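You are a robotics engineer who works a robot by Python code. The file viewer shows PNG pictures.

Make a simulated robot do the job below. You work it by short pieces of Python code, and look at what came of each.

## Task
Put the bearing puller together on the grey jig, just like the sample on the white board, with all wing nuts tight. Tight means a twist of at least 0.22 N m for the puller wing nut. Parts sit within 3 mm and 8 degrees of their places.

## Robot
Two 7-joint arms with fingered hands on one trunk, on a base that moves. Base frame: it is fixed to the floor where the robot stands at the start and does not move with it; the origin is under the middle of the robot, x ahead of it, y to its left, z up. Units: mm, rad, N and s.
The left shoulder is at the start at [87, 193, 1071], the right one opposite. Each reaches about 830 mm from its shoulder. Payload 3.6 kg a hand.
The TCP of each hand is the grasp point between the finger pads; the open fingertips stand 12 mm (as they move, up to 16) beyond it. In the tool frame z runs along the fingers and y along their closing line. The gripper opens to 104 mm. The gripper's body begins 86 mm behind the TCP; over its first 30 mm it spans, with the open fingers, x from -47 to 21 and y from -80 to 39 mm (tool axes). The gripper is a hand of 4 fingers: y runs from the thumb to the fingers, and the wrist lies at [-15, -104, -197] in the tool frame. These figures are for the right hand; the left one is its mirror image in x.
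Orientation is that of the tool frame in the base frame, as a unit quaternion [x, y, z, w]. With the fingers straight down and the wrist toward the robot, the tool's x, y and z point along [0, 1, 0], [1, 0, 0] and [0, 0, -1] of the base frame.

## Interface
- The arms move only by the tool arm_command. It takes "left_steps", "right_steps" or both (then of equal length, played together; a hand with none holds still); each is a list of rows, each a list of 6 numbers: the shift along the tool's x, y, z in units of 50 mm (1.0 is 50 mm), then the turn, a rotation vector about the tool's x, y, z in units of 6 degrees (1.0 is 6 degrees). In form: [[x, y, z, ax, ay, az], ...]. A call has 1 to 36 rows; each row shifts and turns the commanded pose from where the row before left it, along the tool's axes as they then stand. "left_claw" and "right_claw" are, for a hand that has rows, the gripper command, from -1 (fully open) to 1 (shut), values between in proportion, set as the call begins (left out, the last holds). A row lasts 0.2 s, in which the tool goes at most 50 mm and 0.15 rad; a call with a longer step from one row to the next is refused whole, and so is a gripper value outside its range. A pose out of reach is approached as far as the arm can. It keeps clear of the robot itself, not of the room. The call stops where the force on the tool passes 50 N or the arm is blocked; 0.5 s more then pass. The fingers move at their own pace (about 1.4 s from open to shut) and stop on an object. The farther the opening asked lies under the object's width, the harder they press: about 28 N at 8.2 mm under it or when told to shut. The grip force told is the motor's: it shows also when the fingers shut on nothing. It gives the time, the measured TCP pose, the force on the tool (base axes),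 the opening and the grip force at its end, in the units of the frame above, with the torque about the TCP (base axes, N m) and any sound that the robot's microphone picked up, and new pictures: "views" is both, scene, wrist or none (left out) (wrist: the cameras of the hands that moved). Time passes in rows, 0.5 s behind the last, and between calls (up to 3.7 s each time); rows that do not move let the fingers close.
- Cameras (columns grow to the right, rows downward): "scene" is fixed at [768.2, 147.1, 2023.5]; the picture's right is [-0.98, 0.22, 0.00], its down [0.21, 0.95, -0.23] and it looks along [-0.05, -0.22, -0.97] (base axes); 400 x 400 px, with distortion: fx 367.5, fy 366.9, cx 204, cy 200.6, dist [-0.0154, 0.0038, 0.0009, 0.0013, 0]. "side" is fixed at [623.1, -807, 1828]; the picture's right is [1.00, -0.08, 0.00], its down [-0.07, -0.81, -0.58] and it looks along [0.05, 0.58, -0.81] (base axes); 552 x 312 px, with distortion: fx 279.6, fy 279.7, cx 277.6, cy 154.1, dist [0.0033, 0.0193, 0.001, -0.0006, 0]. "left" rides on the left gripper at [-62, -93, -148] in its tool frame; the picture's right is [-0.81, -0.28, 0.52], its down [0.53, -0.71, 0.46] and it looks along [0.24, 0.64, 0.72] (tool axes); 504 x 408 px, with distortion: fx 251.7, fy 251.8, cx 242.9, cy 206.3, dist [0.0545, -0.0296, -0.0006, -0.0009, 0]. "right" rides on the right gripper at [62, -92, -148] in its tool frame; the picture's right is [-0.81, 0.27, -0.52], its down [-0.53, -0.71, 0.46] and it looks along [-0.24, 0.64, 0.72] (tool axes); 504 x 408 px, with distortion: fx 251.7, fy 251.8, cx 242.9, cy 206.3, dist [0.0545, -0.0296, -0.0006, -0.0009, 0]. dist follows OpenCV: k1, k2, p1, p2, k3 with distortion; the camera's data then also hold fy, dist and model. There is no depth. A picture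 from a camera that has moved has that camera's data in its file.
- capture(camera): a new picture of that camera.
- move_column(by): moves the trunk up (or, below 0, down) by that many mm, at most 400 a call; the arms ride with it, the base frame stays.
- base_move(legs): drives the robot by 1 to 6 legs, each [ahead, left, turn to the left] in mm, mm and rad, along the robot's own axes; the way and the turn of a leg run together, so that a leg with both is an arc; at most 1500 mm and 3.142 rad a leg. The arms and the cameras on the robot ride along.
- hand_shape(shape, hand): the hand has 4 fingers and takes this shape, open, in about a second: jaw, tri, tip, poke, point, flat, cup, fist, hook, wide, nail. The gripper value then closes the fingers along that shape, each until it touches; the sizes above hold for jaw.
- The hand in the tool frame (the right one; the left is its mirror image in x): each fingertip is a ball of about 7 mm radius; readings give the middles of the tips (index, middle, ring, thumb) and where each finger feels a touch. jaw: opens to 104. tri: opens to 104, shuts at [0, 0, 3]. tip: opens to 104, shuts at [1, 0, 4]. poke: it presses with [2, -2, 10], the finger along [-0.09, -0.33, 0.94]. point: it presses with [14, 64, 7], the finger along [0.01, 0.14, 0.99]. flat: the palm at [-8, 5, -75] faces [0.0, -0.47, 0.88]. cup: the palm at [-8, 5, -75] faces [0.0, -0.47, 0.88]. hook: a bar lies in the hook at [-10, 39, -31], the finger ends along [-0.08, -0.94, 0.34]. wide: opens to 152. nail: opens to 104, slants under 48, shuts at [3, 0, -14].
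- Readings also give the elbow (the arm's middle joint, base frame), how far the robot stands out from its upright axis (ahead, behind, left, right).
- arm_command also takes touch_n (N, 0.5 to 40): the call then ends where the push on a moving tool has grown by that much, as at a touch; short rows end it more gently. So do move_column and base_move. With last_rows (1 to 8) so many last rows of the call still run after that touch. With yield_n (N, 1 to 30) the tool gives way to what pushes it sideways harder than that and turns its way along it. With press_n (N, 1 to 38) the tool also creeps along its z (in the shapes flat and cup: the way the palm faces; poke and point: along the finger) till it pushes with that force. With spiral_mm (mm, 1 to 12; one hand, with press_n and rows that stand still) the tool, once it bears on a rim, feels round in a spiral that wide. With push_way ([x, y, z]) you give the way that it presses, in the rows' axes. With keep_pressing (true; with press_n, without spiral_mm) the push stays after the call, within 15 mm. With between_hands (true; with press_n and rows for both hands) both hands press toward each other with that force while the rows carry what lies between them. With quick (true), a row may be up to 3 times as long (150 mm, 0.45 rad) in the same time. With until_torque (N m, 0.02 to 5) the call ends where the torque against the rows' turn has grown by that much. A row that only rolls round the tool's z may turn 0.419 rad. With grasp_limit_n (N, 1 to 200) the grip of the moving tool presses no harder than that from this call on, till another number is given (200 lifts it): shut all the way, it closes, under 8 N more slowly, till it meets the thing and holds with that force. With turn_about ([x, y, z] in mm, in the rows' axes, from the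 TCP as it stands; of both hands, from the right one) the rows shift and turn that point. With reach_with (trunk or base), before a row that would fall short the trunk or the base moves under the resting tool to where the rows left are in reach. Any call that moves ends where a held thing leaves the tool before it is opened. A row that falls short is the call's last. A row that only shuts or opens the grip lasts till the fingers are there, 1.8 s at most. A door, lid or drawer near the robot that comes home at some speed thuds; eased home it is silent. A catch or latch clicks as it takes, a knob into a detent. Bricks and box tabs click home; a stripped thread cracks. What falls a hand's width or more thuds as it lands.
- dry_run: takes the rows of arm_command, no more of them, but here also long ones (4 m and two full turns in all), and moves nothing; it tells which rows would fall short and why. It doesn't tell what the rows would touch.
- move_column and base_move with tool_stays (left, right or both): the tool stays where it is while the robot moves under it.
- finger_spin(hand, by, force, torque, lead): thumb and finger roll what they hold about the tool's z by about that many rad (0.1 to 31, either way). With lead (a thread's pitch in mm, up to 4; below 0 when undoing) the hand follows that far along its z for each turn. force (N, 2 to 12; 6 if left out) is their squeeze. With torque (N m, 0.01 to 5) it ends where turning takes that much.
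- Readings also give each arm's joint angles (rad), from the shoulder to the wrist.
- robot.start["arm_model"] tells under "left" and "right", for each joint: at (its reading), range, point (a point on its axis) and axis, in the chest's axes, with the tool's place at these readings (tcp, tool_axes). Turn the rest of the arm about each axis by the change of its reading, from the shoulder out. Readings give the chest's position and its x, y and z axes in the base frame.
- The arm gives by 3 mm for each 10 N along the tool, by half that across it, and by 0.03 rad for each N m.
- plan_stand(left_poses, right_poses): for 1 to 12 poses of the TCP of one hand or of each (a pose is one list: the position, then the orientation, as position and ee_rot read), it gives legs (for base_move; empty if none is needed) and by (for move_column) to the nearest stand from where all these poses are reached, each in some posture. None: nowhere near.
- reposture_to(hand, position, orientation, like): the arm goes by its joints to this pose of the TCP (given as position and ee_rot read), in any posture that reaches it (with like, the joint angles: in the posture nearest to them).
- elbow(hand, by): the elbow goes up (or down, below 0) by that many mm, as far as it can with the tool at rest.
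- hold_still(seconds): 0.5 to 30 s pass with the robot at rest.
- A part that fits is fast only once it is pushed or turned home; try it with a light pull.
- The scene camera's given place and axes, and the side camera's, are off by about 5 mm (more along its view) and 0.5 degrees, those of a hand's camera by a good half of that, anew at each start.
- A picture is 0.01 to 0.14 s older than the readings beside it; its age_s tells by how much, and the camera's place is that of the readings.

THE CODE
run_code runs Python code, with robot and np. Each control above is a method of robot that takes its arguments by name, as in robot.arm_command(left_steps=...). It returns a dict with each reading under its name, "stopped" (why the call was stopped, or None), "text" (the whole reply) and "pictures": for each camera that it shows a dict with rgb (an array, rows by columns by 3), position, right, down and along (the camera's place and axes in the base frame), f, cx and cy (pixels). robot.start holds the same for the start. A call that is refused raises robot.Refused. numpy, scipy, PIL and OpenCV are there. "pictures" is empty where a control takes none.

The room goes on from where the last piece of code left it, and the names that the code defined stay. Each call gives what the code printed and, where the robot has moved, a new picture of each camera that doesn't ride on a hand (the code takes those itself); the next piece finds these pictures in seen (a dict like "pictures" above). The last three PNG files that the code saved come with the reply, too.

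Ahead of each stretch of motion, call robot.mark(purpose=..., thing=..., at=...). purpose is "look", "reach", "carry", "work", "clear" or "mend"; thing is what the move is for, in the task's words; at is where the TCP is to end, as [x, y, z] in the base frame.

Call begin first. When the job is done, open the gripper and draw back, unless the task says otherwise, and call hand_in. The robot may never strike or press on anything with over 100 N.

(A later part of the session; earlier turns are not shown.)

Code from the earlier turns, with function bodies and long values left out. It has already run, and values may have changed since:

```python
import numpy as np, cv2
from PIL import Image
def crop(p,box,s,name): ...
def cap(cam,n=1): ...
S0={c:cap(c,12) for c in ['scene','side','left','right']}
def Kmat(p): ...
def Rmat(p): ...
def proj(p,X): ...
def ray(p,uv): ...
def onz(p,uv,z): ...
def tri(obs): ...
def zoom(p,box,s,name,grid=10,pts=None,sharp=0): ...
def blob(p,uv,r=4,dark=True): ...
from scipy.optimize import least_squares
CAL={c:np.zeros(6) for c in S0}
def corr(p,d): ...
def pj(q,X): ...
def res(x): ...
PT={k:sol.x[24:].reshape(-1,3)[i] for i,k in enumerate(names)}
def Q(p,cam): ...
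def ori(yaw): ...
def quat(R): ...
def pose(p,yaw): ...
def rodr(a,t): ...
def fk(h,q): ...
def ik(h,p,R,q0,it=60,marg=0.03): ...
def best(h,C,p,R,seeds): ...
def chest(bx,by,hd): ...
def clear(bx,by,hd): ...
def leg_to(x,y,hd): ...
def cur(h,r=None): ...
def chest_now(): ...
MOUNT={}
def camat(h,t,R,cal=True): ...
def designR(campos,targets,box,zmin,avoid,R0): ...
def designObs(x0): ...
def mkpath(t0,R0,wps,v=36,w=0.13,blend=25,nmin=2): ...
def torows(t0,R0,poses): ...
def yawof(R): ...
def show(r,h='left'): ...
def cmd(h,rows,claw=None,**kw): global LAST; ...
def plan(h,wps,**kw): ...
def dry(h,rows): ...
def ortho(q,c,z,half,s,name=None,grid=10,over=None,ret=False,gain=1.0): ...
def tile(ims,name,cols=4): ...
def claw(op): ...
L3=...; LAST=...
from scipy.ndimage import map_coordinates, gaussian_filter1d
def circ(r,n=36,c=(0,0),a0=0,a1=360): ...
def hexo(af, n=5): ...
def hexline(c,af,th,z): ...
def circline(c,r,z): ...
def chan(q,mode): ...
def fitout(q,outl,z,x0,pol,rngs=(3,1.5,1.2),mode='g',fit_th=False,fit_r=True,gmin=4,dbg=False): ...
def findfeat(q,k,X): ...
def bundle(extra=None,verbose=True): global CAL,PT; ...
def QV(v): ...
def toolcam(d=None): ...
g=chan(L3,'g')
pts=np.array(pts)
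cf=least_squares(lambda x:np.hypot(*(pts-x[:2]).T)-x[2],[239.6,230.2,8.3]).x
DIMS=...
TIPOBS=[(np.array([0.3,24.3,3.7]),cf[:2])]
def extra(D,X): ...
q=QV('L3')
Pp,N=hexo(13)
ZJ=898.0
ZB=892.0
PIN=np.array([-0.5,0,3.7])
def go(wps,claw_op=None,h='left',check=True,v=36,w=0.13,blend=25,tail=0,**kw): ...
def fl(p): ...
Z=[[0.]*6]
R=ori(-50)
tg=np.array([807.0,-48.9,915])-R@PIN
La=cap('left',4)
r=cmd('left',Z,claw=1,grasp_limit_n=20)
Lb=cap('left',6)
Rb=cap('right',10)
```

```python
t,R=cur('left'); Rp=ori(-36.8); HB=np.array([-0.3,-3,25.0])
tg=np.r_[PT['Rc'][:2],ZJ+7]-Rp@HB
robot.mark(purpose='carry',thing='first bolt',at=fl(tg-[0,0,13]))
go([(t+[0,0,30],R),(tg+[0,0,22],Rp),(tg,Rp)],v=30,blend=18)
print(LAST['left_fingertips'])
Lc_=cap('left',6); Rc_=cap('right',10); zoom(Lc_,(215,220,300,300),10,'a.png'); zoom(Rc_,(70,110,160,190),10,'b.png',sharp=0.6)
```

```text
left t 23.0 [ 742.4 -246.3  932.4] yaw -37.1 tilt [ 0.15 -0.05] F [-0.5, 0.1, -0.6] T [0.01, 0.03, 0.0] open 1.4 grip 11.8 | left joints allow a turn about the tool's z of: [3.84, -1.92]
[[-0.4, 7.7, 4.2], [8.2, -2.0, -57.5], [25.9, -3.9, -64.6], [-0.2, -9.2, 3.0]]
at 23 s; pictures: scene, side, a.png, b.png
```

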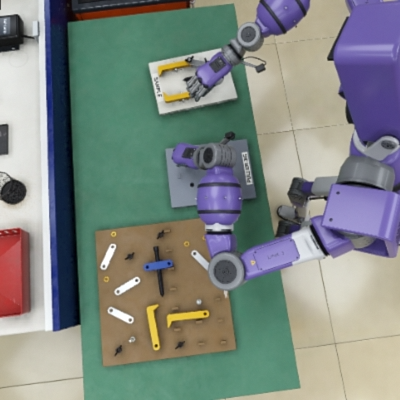

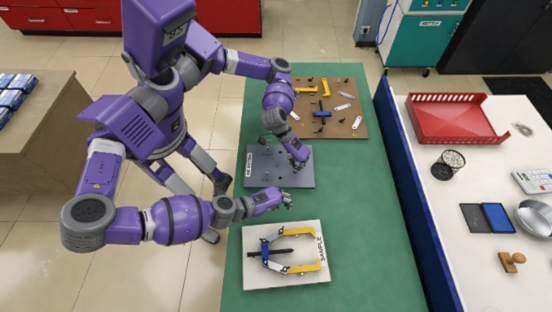

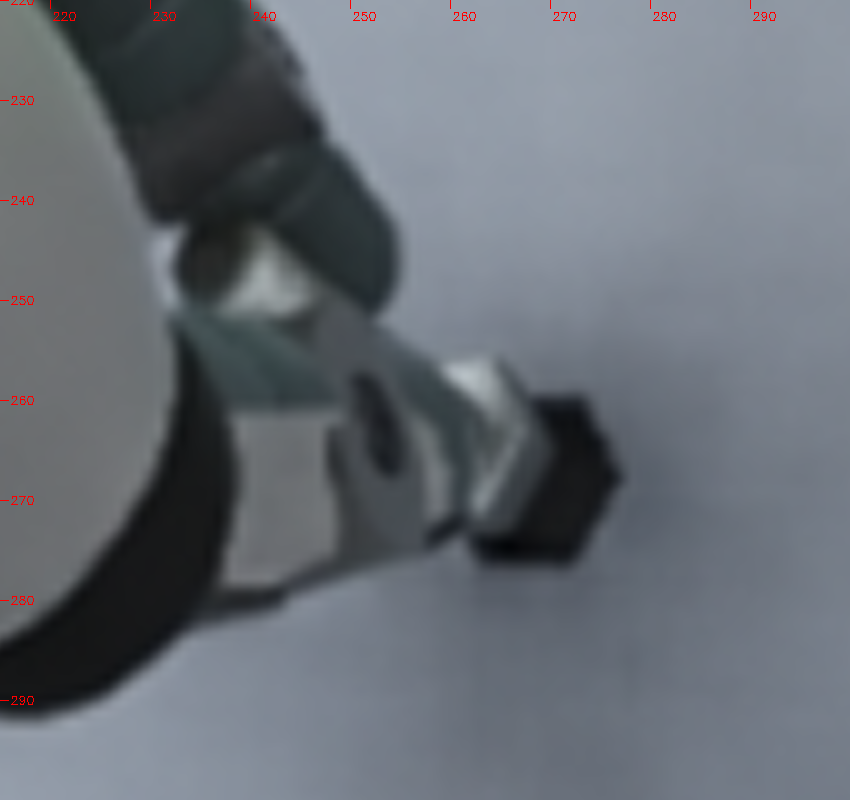

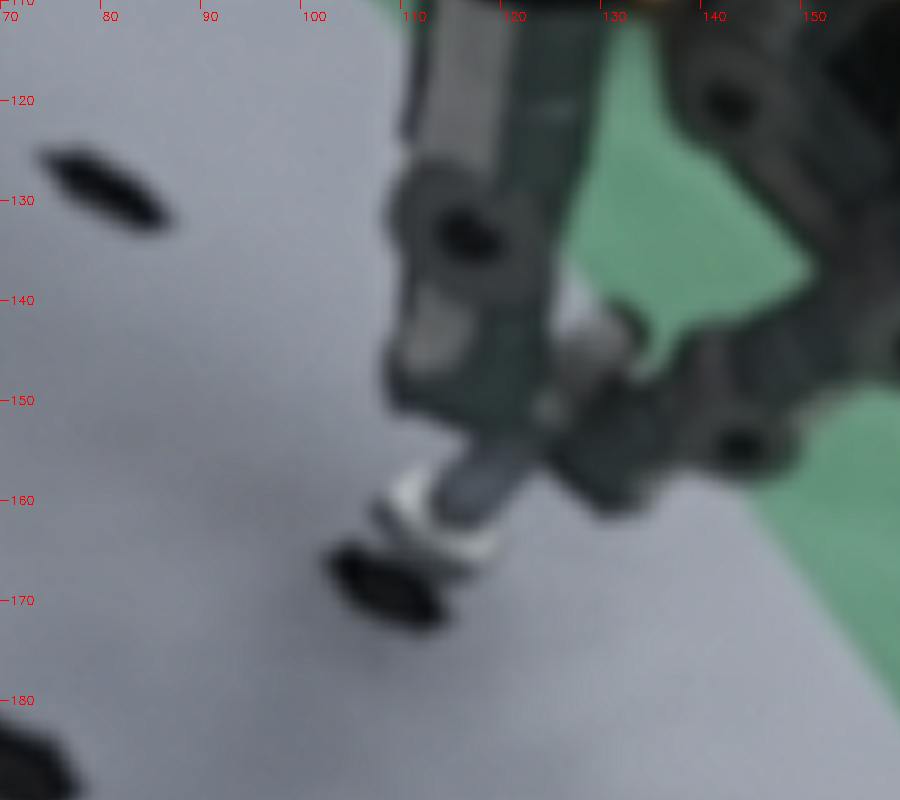

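```python
def ov(q,box,s,lines,name=None,sharp=0,gain=1.0):
    x0,y0,x1,y1=box; M=np.array([[s,0,-s*x0],[0,s,-s*y0]],float)
    im=cv2.warpAffine(q['f32'].astype(np.float32),M,(int((x1-x0)*s),int((y1-y0)*s)),flags=cv2.INTER_CUBIC)
    if sharp: im=im*(1+sharp)-sharp*cv2.GaussianBlur(im,(0,0),s*1.0)
    im=np.ascontiguousarray(np.clip(255*(np.clip(im,0,255)/255)**(1/gain),0,255).astype(np.uint8))
    cols=[(255,0,0),(0,255,0),(255,255,0),(0,255,255),(255,0,255)]
    for i,l in enumerate(lines):
        c=cols[i%5]
        if isinstance(l,tuple): l,c=l[0],cols[l[1]]
        uv=(pj(q,np.array(l,float))-[x0,y0])*s
        if len(uv)==1: cv2.drawMarker(im,tuple(np.round(uv[0]).astype(int).tolist()),c,0,9,1)
        else: cv2.polylines(im,[np.round(uv*16).astype(np.int32)],False,c,1,cv2.LINE_AA,4)
    for x in range(int(np.ceil(x0/10))*10,int(x1),10):
        X=int((x-x0)*s); cv2.line(im,(X,0),(X,8),(255,0,0),1); cv2.putText(im,str(x),(X+2,20),0,0.4,(255,0,0),1)
    for y in range(int(np.ceil(y0/10))*10,int(y1),10):
        Y=int((y-y0)*s); cv2.line(im,(0,Y),(8,Y),(255,0,0),1); cv2.putText(im,str(y),(10,Y+4),0,0.4,(255,0,0),1)
    if name: Image.fromarray(im).save(name)
    return im
def around(q,X,h): 
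    u,v=pj(q,np.array(X,float))[0]; return (int(u-h),int(v-h),int(u+h),int(v+h))
def register(p,cam,ks,d0=None,verbose=True):
    q=Q(p,cam) if d0 is None else corr(p,CAL[cam]+d0); X=[];U=[]
    for k in ks:
        f=findfeat(q,k,PT[k])
        if f is not None and f['rms']<0.45:
            X.append(PT[k]); U.append(pj(q,np.r_[f['xy'],PT[k][2]])[0])
            if verbose: print(cam,k,(f['xy']-PT[k][:2]).round(2),round(f['rms'],2),f['n'],end='; ')
    if not X: return q
    X=np.array(X);U=np.array(U)
    s=least_squares(lambda d:np.r_[((pj(corr(p,CAL[cam]+d),X)-U)/0.15).ravel(),d[:3]/0.6,d[3:]/0.0015],np.zeros(6),x_scale=[1,1,1,.003,.003,.003])
    if verbose: print('->',s.x[:3].round(2),np.degrees(s.x[3:]).round(2))
    return corr(p,CAL[cam]+s.x)
zoom(Lc_,(0,0,504,408),2,'c.png',grid=50)
ql=register(Lc_,'left',['Rj']); qr=register(Rc_,'right',['Lj','Lc','Rj'])
t,R=cur('left'); zb=t[2]-25.0; THJ=-5.45
def boltlines(c,zb,th,tilt=(0,0)):
    return [(hexline(c,13,th,zb),0),(hexline(c,13,th,zb+5.3),2),(circline(np.array(c)+tilt,3,zb+40.3),3)]
ls=boltlines(PT['Rc'][:2],zb,THJ)+[(hexline(PT['Rc'],14,THJ,ZJ),1)]
tile([ov(ql,around(ql,[*PT['Rc'][:2],zb+12],28),11,ls,gain=1.3),ov(qr,around(qr,[*PT['Rc'][:2],zb+15],28),11,ls,sharp=.6,gain=1.3)],'a.png')
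```

```text
left Rj [ 0.28 -0.95] 0.1 30; -> [-0.14  0.74 -0.15] [-0.05 -0.    0.02]
right Lj [0.2  0.01] 0.27 30; right Lc [0.59 0.09] 0.3 30; right Rj [ 0.49 -0.39] 0.19 30; -> [-0.76 -0.3   0.21] [-0.06  0.    0.04]
at 23 s; pictures: c.png, a.png
```

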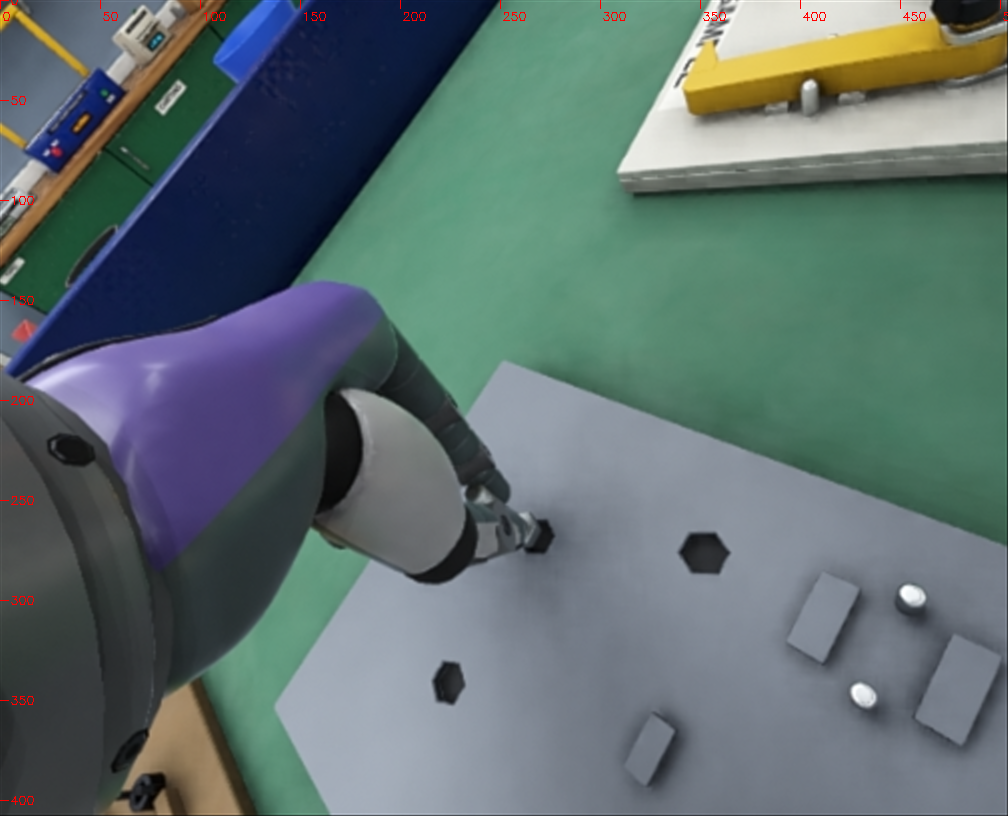

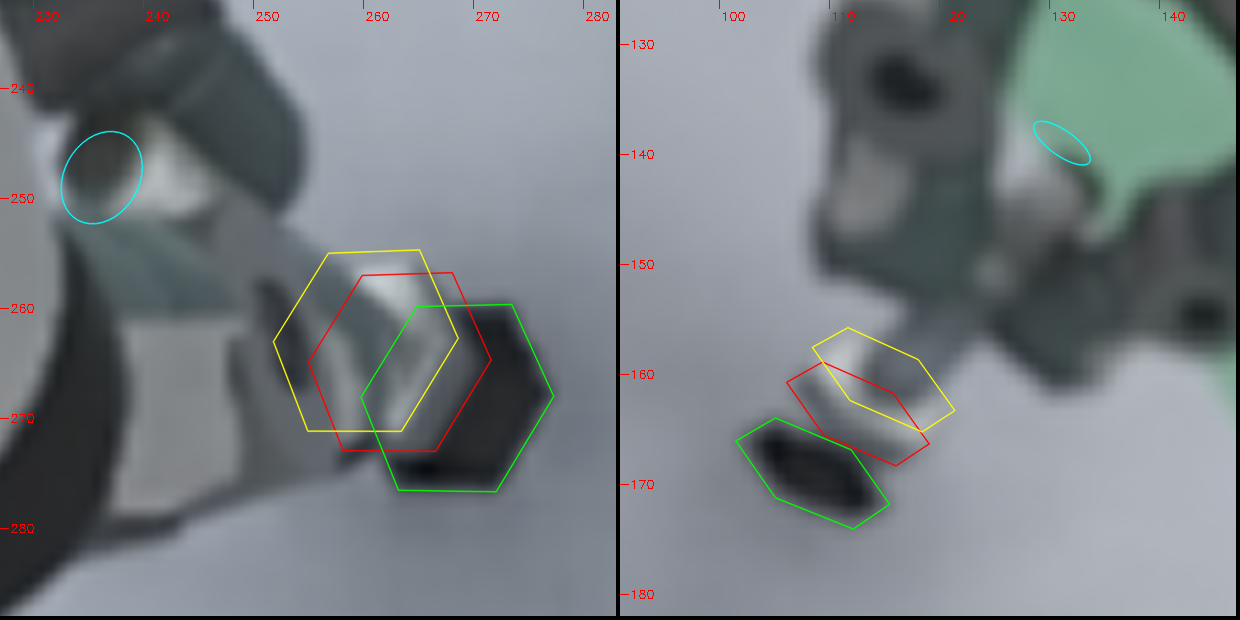

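```python
H,e1=tri([(ql,np.array([258.5,264.])),(qr,np.array([114.7,161.]))]); T_,e2=tri([(ql,np.array([236.,246.])),(qr,np.array([131.,142.3]))])
print(H.round(1),e1,T_.round(1),e2,'rel',(H-PT['Rc']).round(1),'axis',((T_-H)).round(1),'in tool',(R.T@(H-t)).round(1),(R.T@(T_-t)).round(1))
# bolt height from the earlier pictures of it standing
q=QV('L3'); d=ray(q,[266.8,269.5])[0]; s=(np.array([807.0,-48.9])-q['position'][:2])@d[:2]/(d[:2]@d[:2]); print(q['position']+s*d)
print(tri([(QV('L3'),np.array([266.8,269.5])),(QV('left0'),np.array([349.5,91.8])),(QV('R4'),np.array([76.8,52.3]))]))
tile([ov(QV('L3'),(255,255,300,300),13,boltlines((807,-48.9),892,41.3)),ov(QV('R4'),(50,40,95,85),13,boltlines((807,-48.9),892,41.3),sharp=.5),ov(Q(La,'left'),(228,230,273,275),13,boltlines((807,-48.9),892,41.3)),ov(QV('left0'),(330,80,375,125),13,boltlines((807,-48.9),892,41.3))],'a.png',cols=2)
```

```text
[ 743.4 -244.   910.4] [array([0.08, 0.14]), array([0.12, 0.01])] [ 744.3 -246.3  943.8] [array([0.71, 1.11]), array([ 0.89, -0.  ])] rel [ 2.2  1.3 12.5] axis [ 0.9 -2.3 33.4] in tool [ 2.4 -0.7 22. ] [  1.2   1.5 -11.4]
[806.99217337 -48.94129673 931.92538777]
(array([807.42680182, -49.05191826, 930.84147789]), [array([0.19, 0.08]), array([-0.01,  0.12]), array([ 0.26, -0.02])])
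at 23 s; pictures: a.png
```

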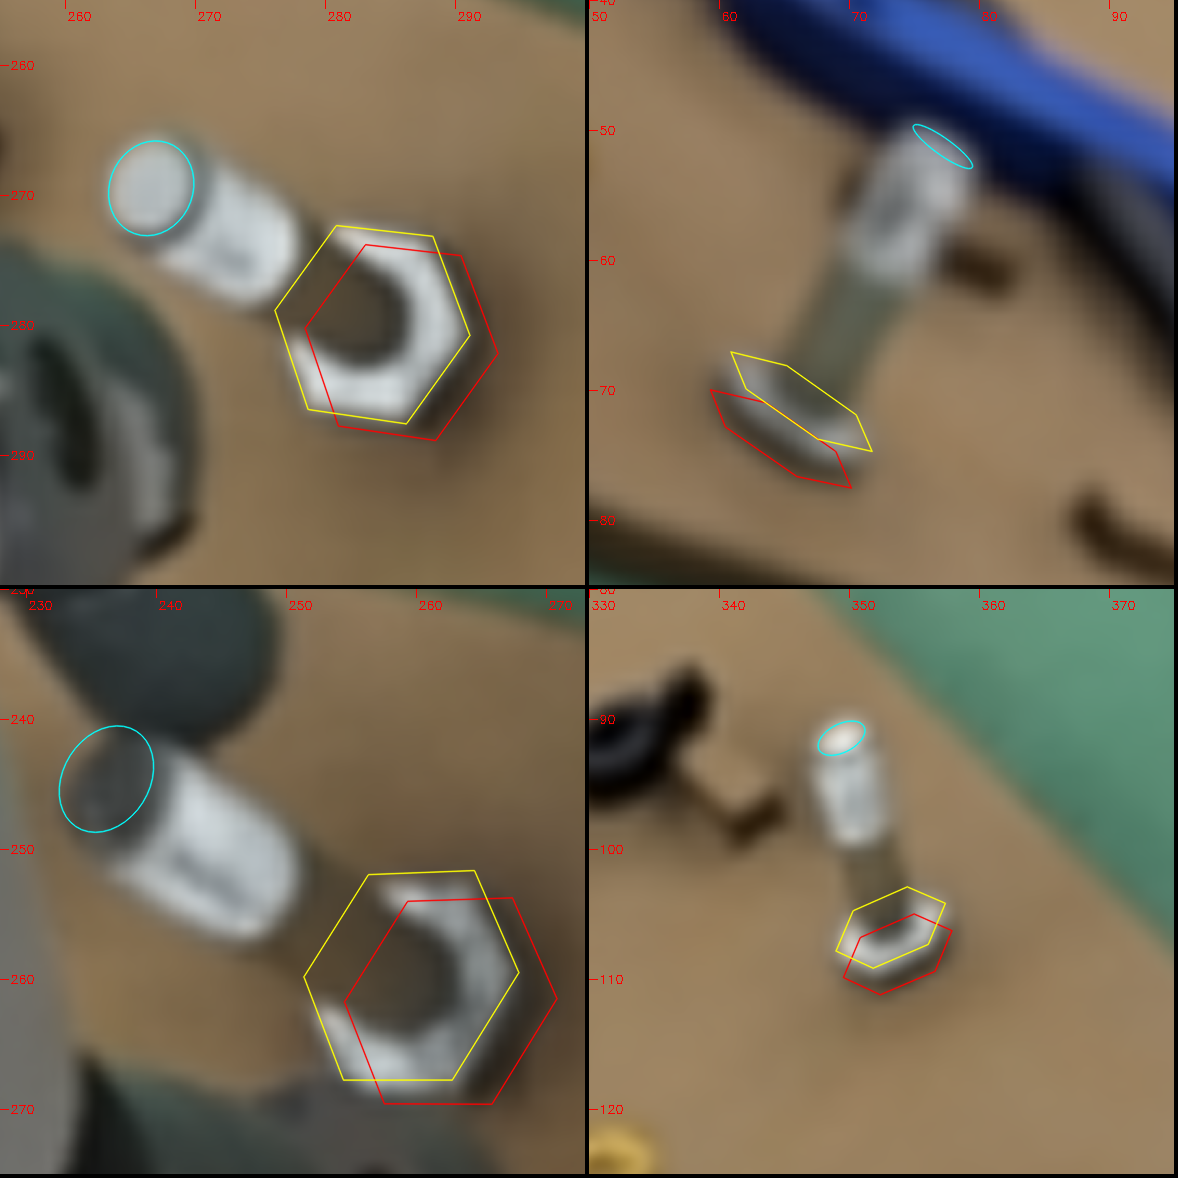

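```python
def align_rot(axis,frac=1.0):
    a=np.array(axis,float); a/=np.linalg.norm(a); k=np.cross(a,[0,0,1.]); s=np.linalg.norm(k)
    return np.eye(3) if s<1e-9 else rodr(k/s,np.arcsin(s)*frac)
t,R=cur('left'); ax=(T_-H)/np.linalg.norm(T_-H); bot=np.array([743.0,-244.0,911.0])-4*ax; HB=R.T@(bot-t)
Rn=align_rot(ax,0.75)@R
p1=np.r_[PT['Rc'][:2],ZJ+3]-Rn@HB; p2=p1-[0,0,12]
robot.mark(purpose='carry',thing='first bolt',at=fl(p1-[0,0,8]))
poses=mkpath(t,R,[(p1,Rn)],v=3,w=0.03)+[(p1-[0,0,k],Rn) for k in (1.5,3,4.5,6,7.5,9,10.5,12)]
r=cmd('left',torows(t,R,poses),touch_n=3)
t,R=cur('left'); print('head bottom',(t+R@HB).round(1))
Ld=cap('left',4); Rd=cap('right',8); ql=Q(Ld,'left'); qr=Q(Rd,'right'); ls=[(hexline(PT['Rc'],14,THJ,ZJ),1)]
tile([ov(ql,around(ql,[*PT['Rc'][:2],ZJ+12],28),11,ls,gain=1.3),ov(qr,around(qr,[*PT['Rc'][:2],ZJ+15],28),11,ls,sharp=.6,gain=1.3)],'a.png')
```

```text
left t 24.9 [ 740.9 -247.3  924.7] yaw -37.1 tilt [ 1.48 -2.72] F [-0.1, 0.3, 1.1] T [-0.02, 0.01, 0.03] open 1.4 grip 15.1 | left joints allow a turn about the tool's z of: [3.84, -1.92] / stopped in row 7 (left hand): the force on the tool changed by as much as was asked; the commanded pose now lies on the row's line, as far along as the tool got
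head bottom [ 742.  -245.9  899.2]
at 25 s; pictures: scene, side, a.png
```

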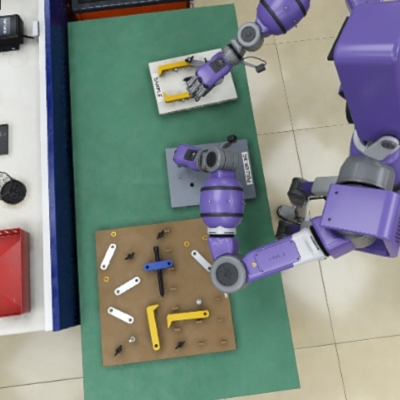

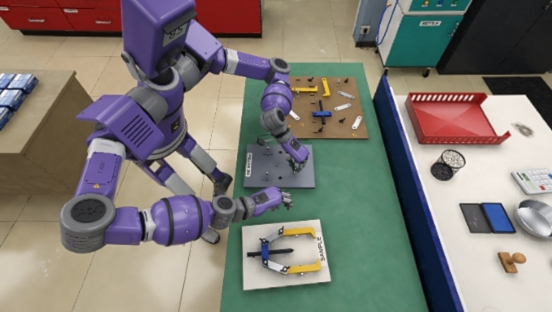

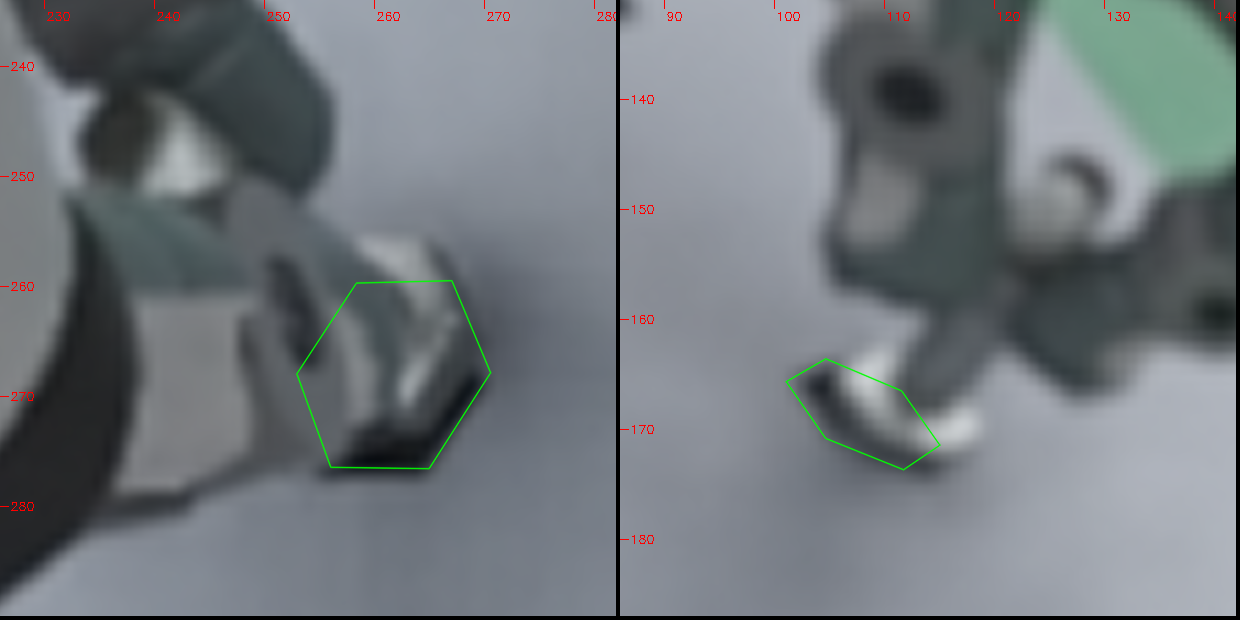

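```python
ql=register(Ld,'left',['Rj']); qr=register(Rd,'right',['Lj','Lc','Rj']); print(LAST['left_fingertips'])
ims=[ortho(ql,PT['Rc'],ZJ,14,20,grid=5,over=[hexline(PT['Rc'],14,THJ,ZJ)],gain=1.5),ortho(ql,PT['Rc'],ZJ+4,14,20,grid=5,over=[hexline(PT['Rc'],13,THJ,ZJ+4)],gain=1.5)]
tile(ims,'a.png')
```

```text
left Rj [-0.34  0.68] 0.07 30; -> [ 0.02 -0.56  0.15] [ 0.04 -0.   -0.01]
right Lj [ 0.18 -0.24] 0.18 30; right Lc [ 0.4  -0.13] 0.3 30; right Rj [ 0.42 -0.47] 0.15 30; -> [-0.62 -0.31  0.04] [-0.04  0.    0.04]
[[-2.3, 8.0, 4.4], [8.2, -2.0, -57.5], [25.9, -3.9, -64.6], [0.2, -8.8, 3.0]]
at 25 s; pictures: a.png
```

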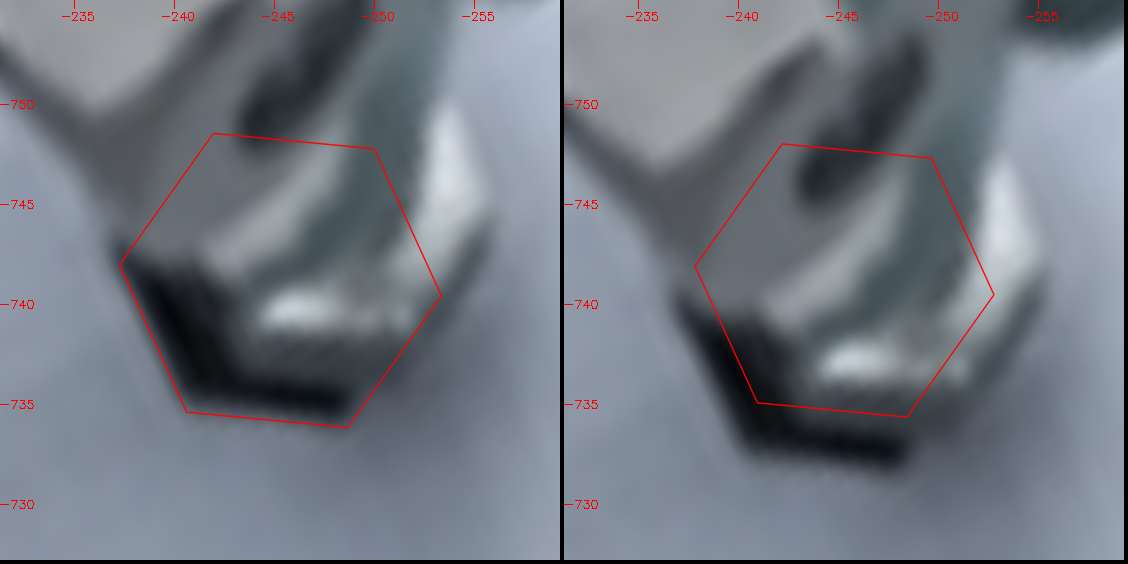

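```python
t,R=cur('left'); d=np.array([-1.3,2.6,0])
poses=[(t+d*0.5+[0,0,0.8],R),(t+d+[0,0,0.8],R),(t+d+[0,0,0.5],R)]+[(t+d-[0,0,k],R) for k in (1,2.5,4,5.5,7,8.5)]
r=cmd('left',torows(t,R,poses),touch_n=3); print(r['left_fingertips'],'moved',(cur('left')[0]-t).round(1))
def lookpocket(k,refs,name='a.png'):
    global Ld,Rd,ql,qr
    Ld=cap('left',4); Rd=cap('right',8); ql=register(Ld,'left',refs) if refs else Q(Ld,'left'); qr=Q(Rd,'right'); ls=[(hexline(PT[k],14,THJ,ZJ),1)]
    tile([ov(ql,around(ql,[*PT[k][:2],ZJ+12],28),10,ls,gain=1.3),ov(qr,around(qr,[*PT[k][:2],ZJ+15],28),10,ls,sharp=.6,gain=1.3),ortho(ql,PT[k],ZJ,14,20,grid=5,over=[hexline(PT[k],14,THJ,ZJ)],gain=1.5)],name,cols=3)
lookpocket('Rc',['Rj'])
```

```text
left t 26.8 [ 739.9 -245.8  924.2] yaw -37.1 tilt [ 1.48 -2.72] F [-0.5, 0.6, 0.6] T [0.0, -0.01, 0.0] open 1.4 grip 15.0 | left joints allow a turn about the tool's z of: [3.84, -1.92] / stopped in row 7 (left hand): the force on the tool changed by as much as was asked; the commanded pose now lies on the row's line, as far along as the tool got
[[-2.3, 8.0, 4.4], [8.1, -2.0, -58.6], [25.4, -4.0, -65.7], [0.1, -7.7, 3.6]] moved [-1.   1.5 -0.5]
left Rj [-0.75 -0.6 ] 0.08 30; -> [-0.7   0.24  0.22] [-0.01 -0.05  0.02]
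at 27 s; pictures: scene, side, a.png
```

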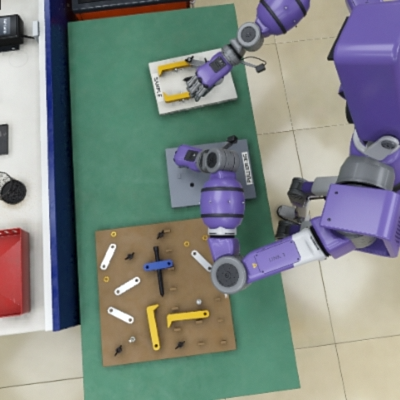

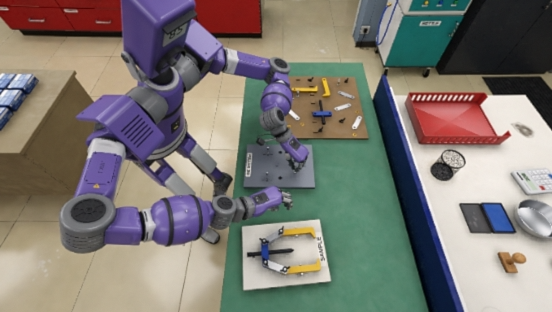

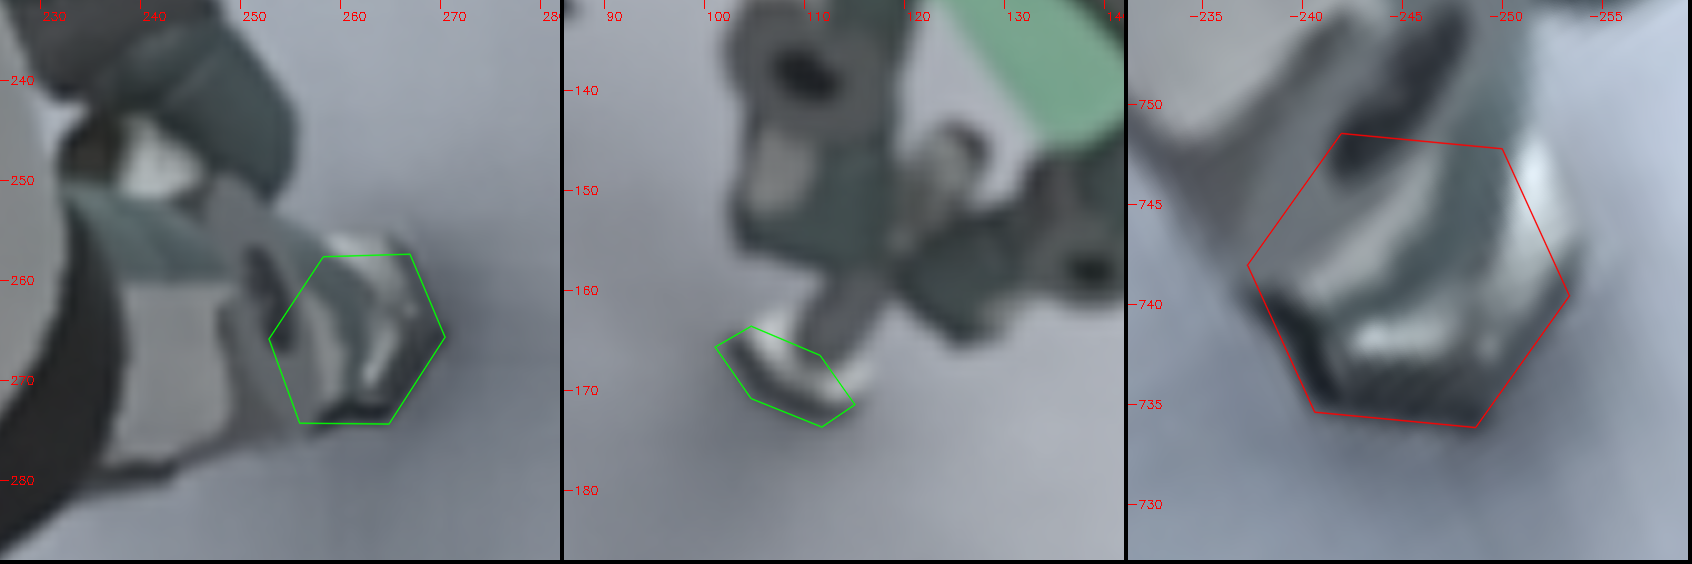

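```python
t,R=cur('left')
robot.mark(purpose='work',thing='first bolt',at=fl(t-[0,0,4]))
r=cmd('left',Z*2,press_n=6,spiral_mm=2,push_way=fl(R.T@[0,0,-100])); print(r['left_fingertips'],'moved',(cur('left')[0]-t).round(1))
lookpocket('Rc',['Rj'])
```

```text
left t 30.7 [ 738.3 -249.   919. ] yaw -37.2 tilt [ 1.42 -3.13] F [-0.4, -0.7, 0.8] T [0.0, 0.03, 0.0] open 0.1 grip 14.6 | left joints allow a turn about the tool's z of: [3.84, -1.92] / the left tool went since the first touch: [-0.5, -1.9, -4.6] / stopped in row 2 (left hand): it sank and bears again, or is held from two sides; the commanded pose is now the measured one
[[-2.3, 2.9, 3.0], [7.1, -3.1, -56.4], [25.2, -5.0, -62.0], [0.3, -4.0, 1.7]] moved [-1.6 -3.2 -5.2]
left Rj [-0.99 -0.19] 0.04 30; -> [-0.72 -0.12  0.31] [ 0.01 -0.05  0.01]
at 31 s; pictures: scene, side, a.png
```

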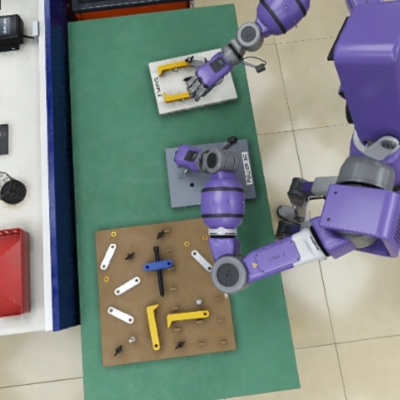

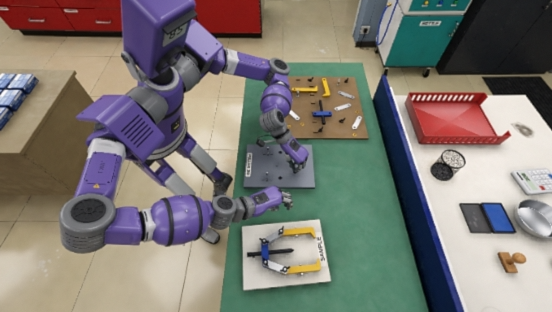

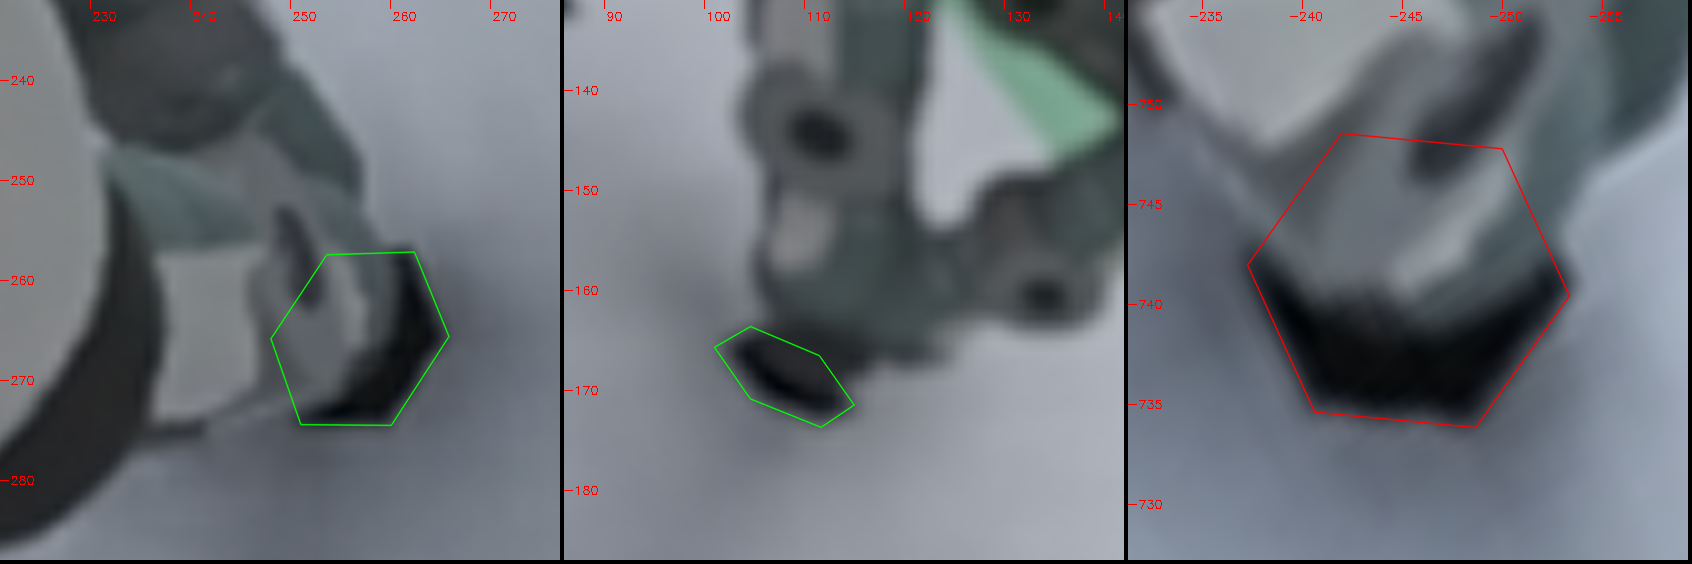

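```python
print(LAST['text'])
zoom(Ld,(0,0,504,408),2,'a.png',grid=50); zoom(Rd,(0,0,260,260),4,'b.png',grid=50,sharp=.5)
s1=cap('scene',4); s2=cap('side',4)
zoom(s1,(70,100,280,380),3,'t1.png',grid=50); zoom(s2,(225,60,400,240),4.6,'t2.png',grid=50)
tile([np.array(Image.open('t1.png')),np.array(Image.open('t2.png'))],'c.png')
```

```text
t: 30.7
left_position: [738.3, -249.0, 919.0]
left_ee_rot: [0.896, 0.444, -0.001, 0.03]
left_force: [-0.4, -0.7, 0.8]
left_mean force: [-0.7, -0.49, 3.25]
left_ft_torque: [0.0, 0.03, 0.0]
left_opening: 0.1
left_finger_force: 14.6
left_shape: tip
left_fingertips: [[-2.3, 2.9, 3.0], [7.1, -3.1, -56.4], [25.2, -5.0, -62.0], [0.3, -4.0, 1.7]]
left_joint angles: [1.412, 0.724, -1.222, 2.072, 0.539, -1.398, 1.161]
left_elbow: [697.9, 125.4, 1076.8]
right_position: [664.1, -427.7, 999.2]
right_ee_rot: [0.514, 0.827, 0.143, 0.174]
right_force: [0.1, 1.1, 0.1]
right_mean force: [0.05, -0.03, 0.02]
right_ft_torque: [0.02, -0.03, -0.01]
right_opening: 13.0
right_finger_force: 0.1
right_shape: jaw
right_fingertips: [[6.1, 15.5, 3.8], [-10.7, 14.8, 5.1], [-26.4, 15.0, 0.1], [0.2, -15.5, 2.4]]
right_joint angles: [-0.744, 2.197, 0.803, 1.95, -0.091, 0.007, 1.566]
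right_elbow: [249.8, -557.9, 1268.7]
left joints allow a turn about the tool's z of: [3.84, -1.92]
the left tool went since the first touch: [-0.5, -1.9, -4.6]
trunk travel left (down, up): [-440.0, 96.0]
robot x, y, heading: [264.3, -52.1, -0.551]
stands out: [582.0, 260.0, 449.0, 511.0]
chest position: [299.6, -76.8, 1218.0]
chest axes: [[0.7743, -0.4788, -0.4138], [0.526, 0.8505, 0.0001], [0.3519, -0.2177, 0.9104]]
stops so far: 1
stopped in row 2 (left hand): it sank and bears again, or is held from two sides; the commanded pose is now the measured one
at 31 s; pictures: t1.png, t2.png, c.png
```

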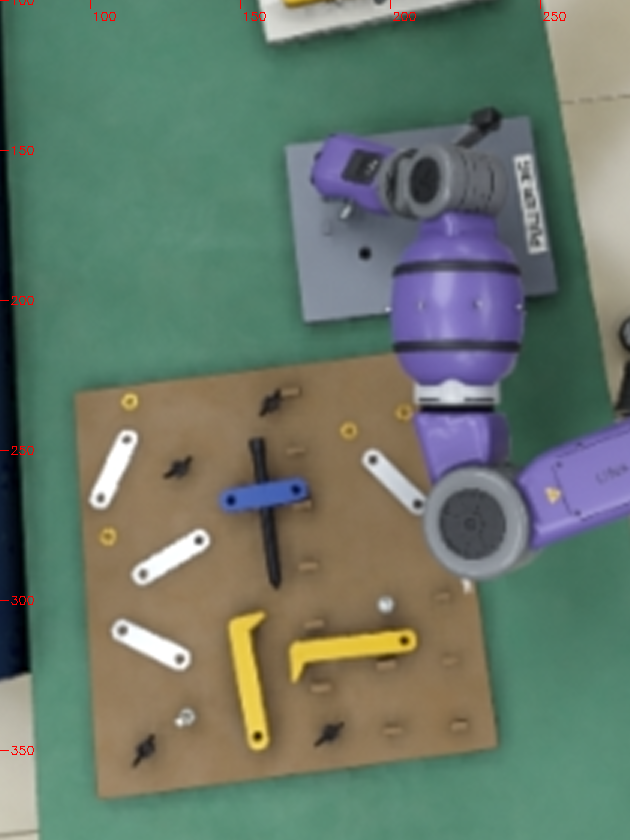

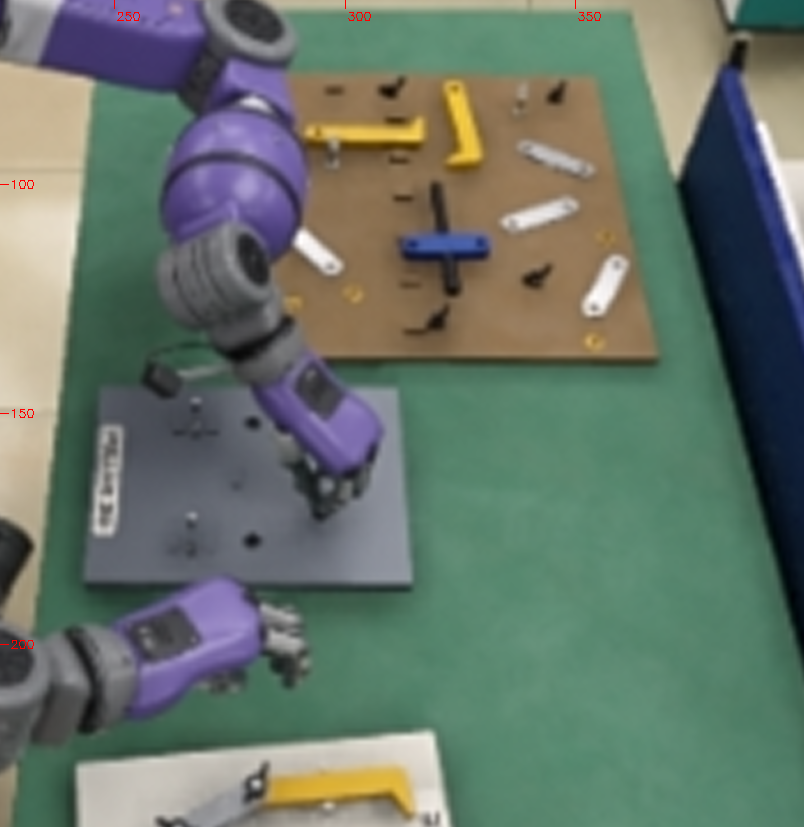

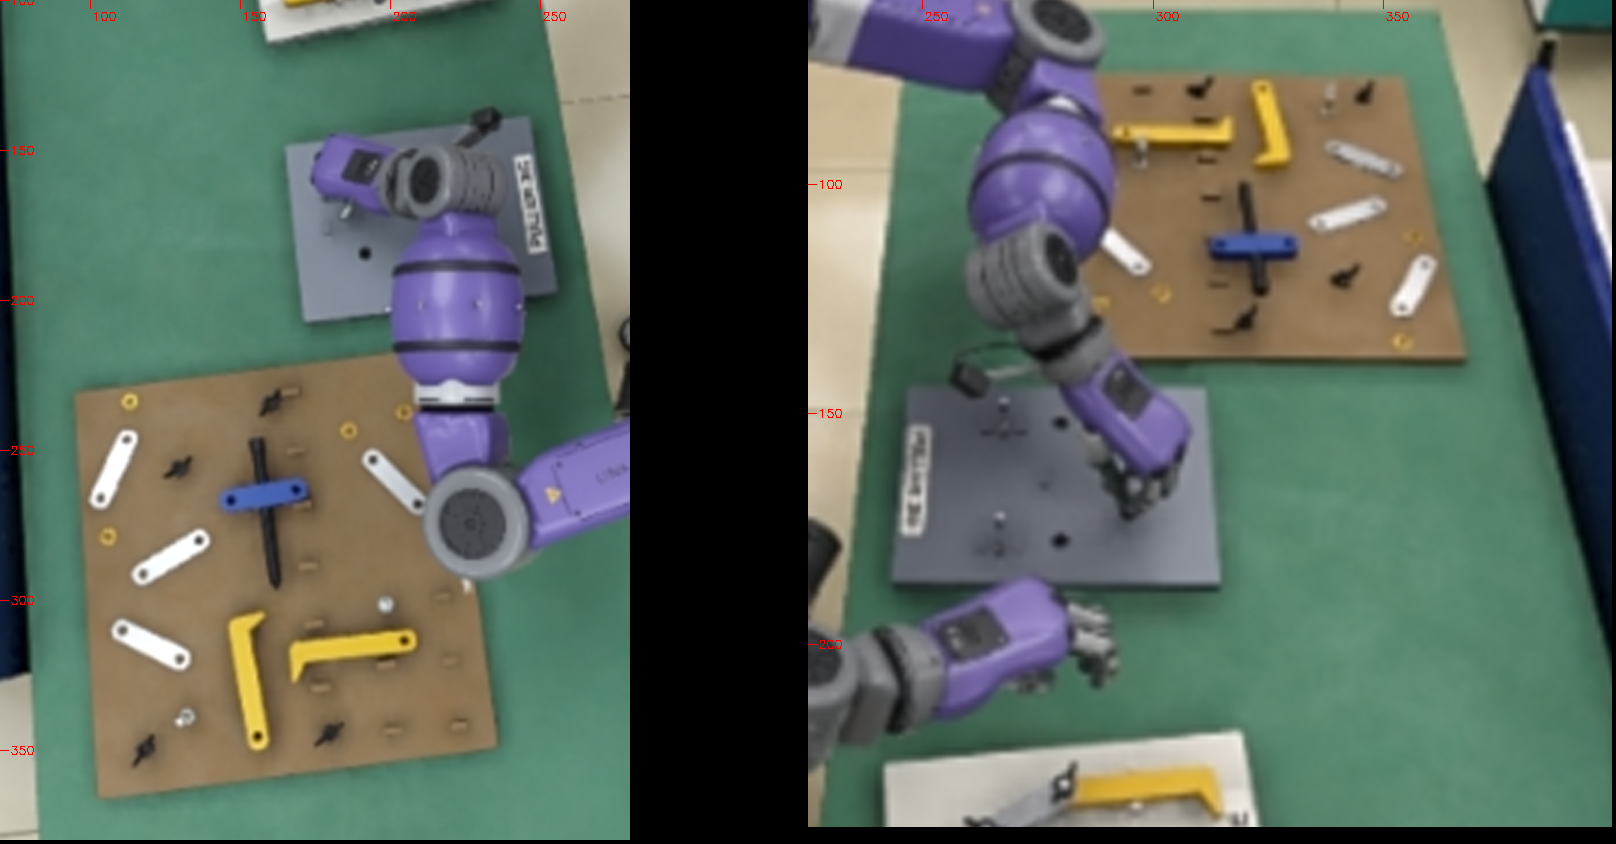

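```python
qs=Q(s1,'scene'); qd=Q(s2,'side')
tile([ov(qs,(165,150,205,190),14,[hexline(PT['Rc'],14,THJ,ZJ)],gain=1.3),ov(qr,(90,130,170,210),7,[hexline(PT['Rc'],14,THJ,ZJ)],gain=1.4,sharp=.6),ov(qd,(275,148,315,188),14,[hexline(PT['Rc'],14,THJ,ZJ)],gain=1.4),ov(ql,(180,200,290,310),5,[hexline(PT['Rc'],14,THJ,ZJ)],gain=1.4)],'a.png',cols=2)
print(onz(qs,[(184.5,171.5),(187,167)],902))
```

```text
[[ 760.89271817 -225.59979611  902.        ]
 [ 749.8641624  -238.71681794  902.        ]]
at 31 s; pictures: a.png
```

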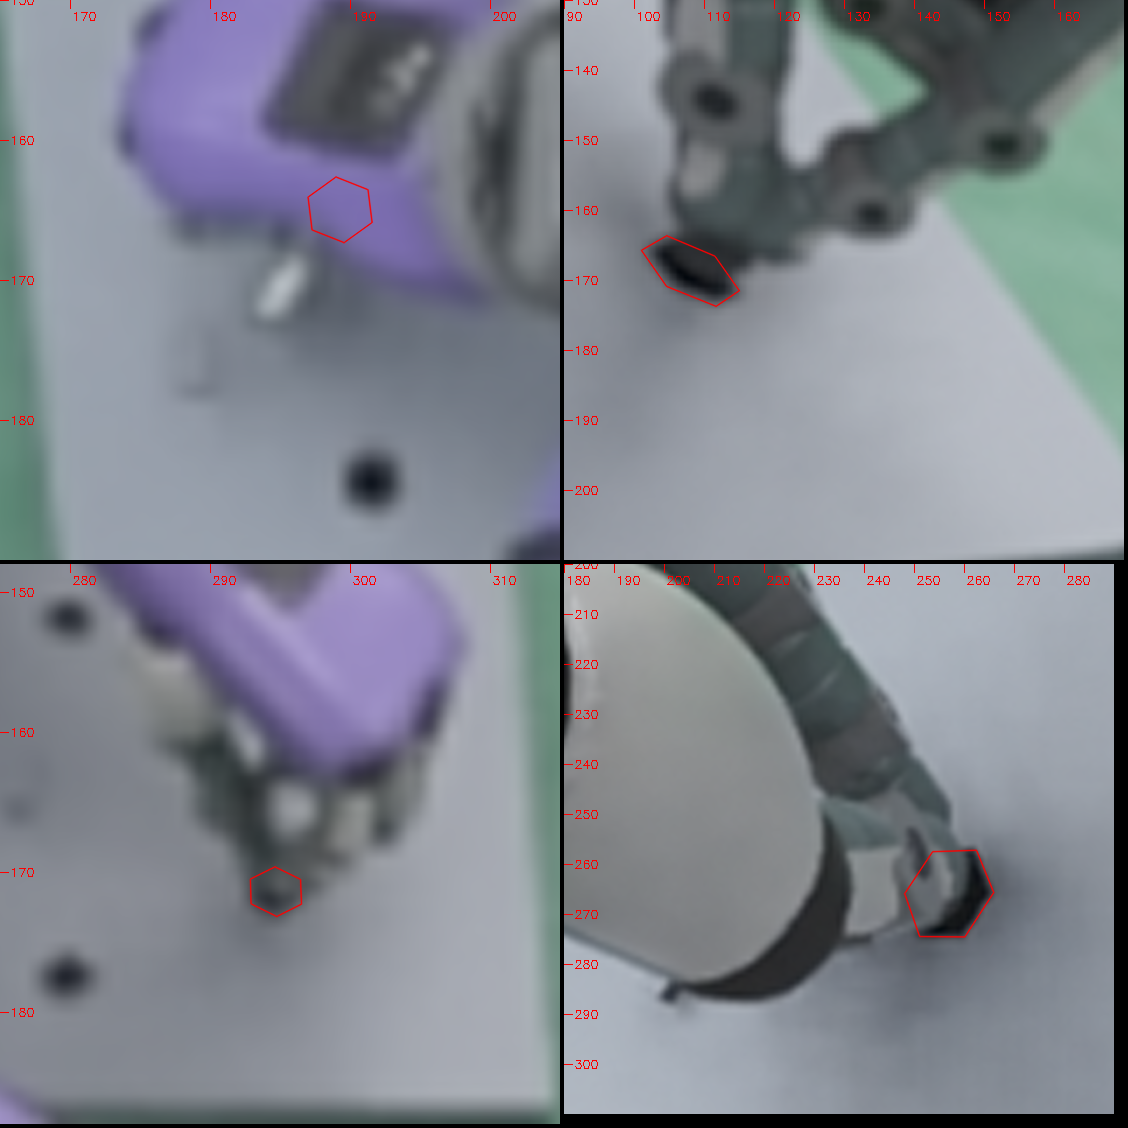

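```python
t,R=cur('left'); robot.mark(purpose='mend',thing='fallen bolt',at=fl(t+[0,0,40]))
go([(t+[0,0,40],ori(-37))],v=14)
L5=cap('left',6); R5=cap('right',10); ql=register(L5,'left',['Rj','Lj']); qr=register(R5,'right',['Lj','Lc','Rj']); qs=Q(cap('scene',4),'scene')
tile([ov(qs,(165,150,205,190),14,[],gain=1.3),ov(qr,(90,130,150,190),9.3,[hexline(PT['Rc'],14,THJ,ZJ)],gain=1.2,sharp=.6),ov(ql,(220,230,310,320),6.2,[hexline(PT['Rc'],14,THJ,ZJ)],gain=1.2)],'a.png',cols=3)
```

```text
left t 32.0 [ 739.  -246.9  957.7] yaw -37.2 tilt [-0.05 -0.15] F [0.0, 0.1, -0.3] T [0.0, -0.02, -0.01] open 0.1 grip 19.9 | left joints allow a turn about the tool's z of: [3.84, -1.92]
left Rj [-0.29 -0.45] 0.07 30; -> [-0.32  0.23  0.07] [-0.01 -0.02  0.01]
right Lj [ 0.24 -0.19] 0.27 30; right Lc [ 0.47 -0.16] 0.43 30; right Rj [ 0.56 -0.39] 0.17 30; -> [-0.67 -0.23  0.02] [-0.04 -0.    0.05]
at 32 s; pictures: scene, side, a.png
```

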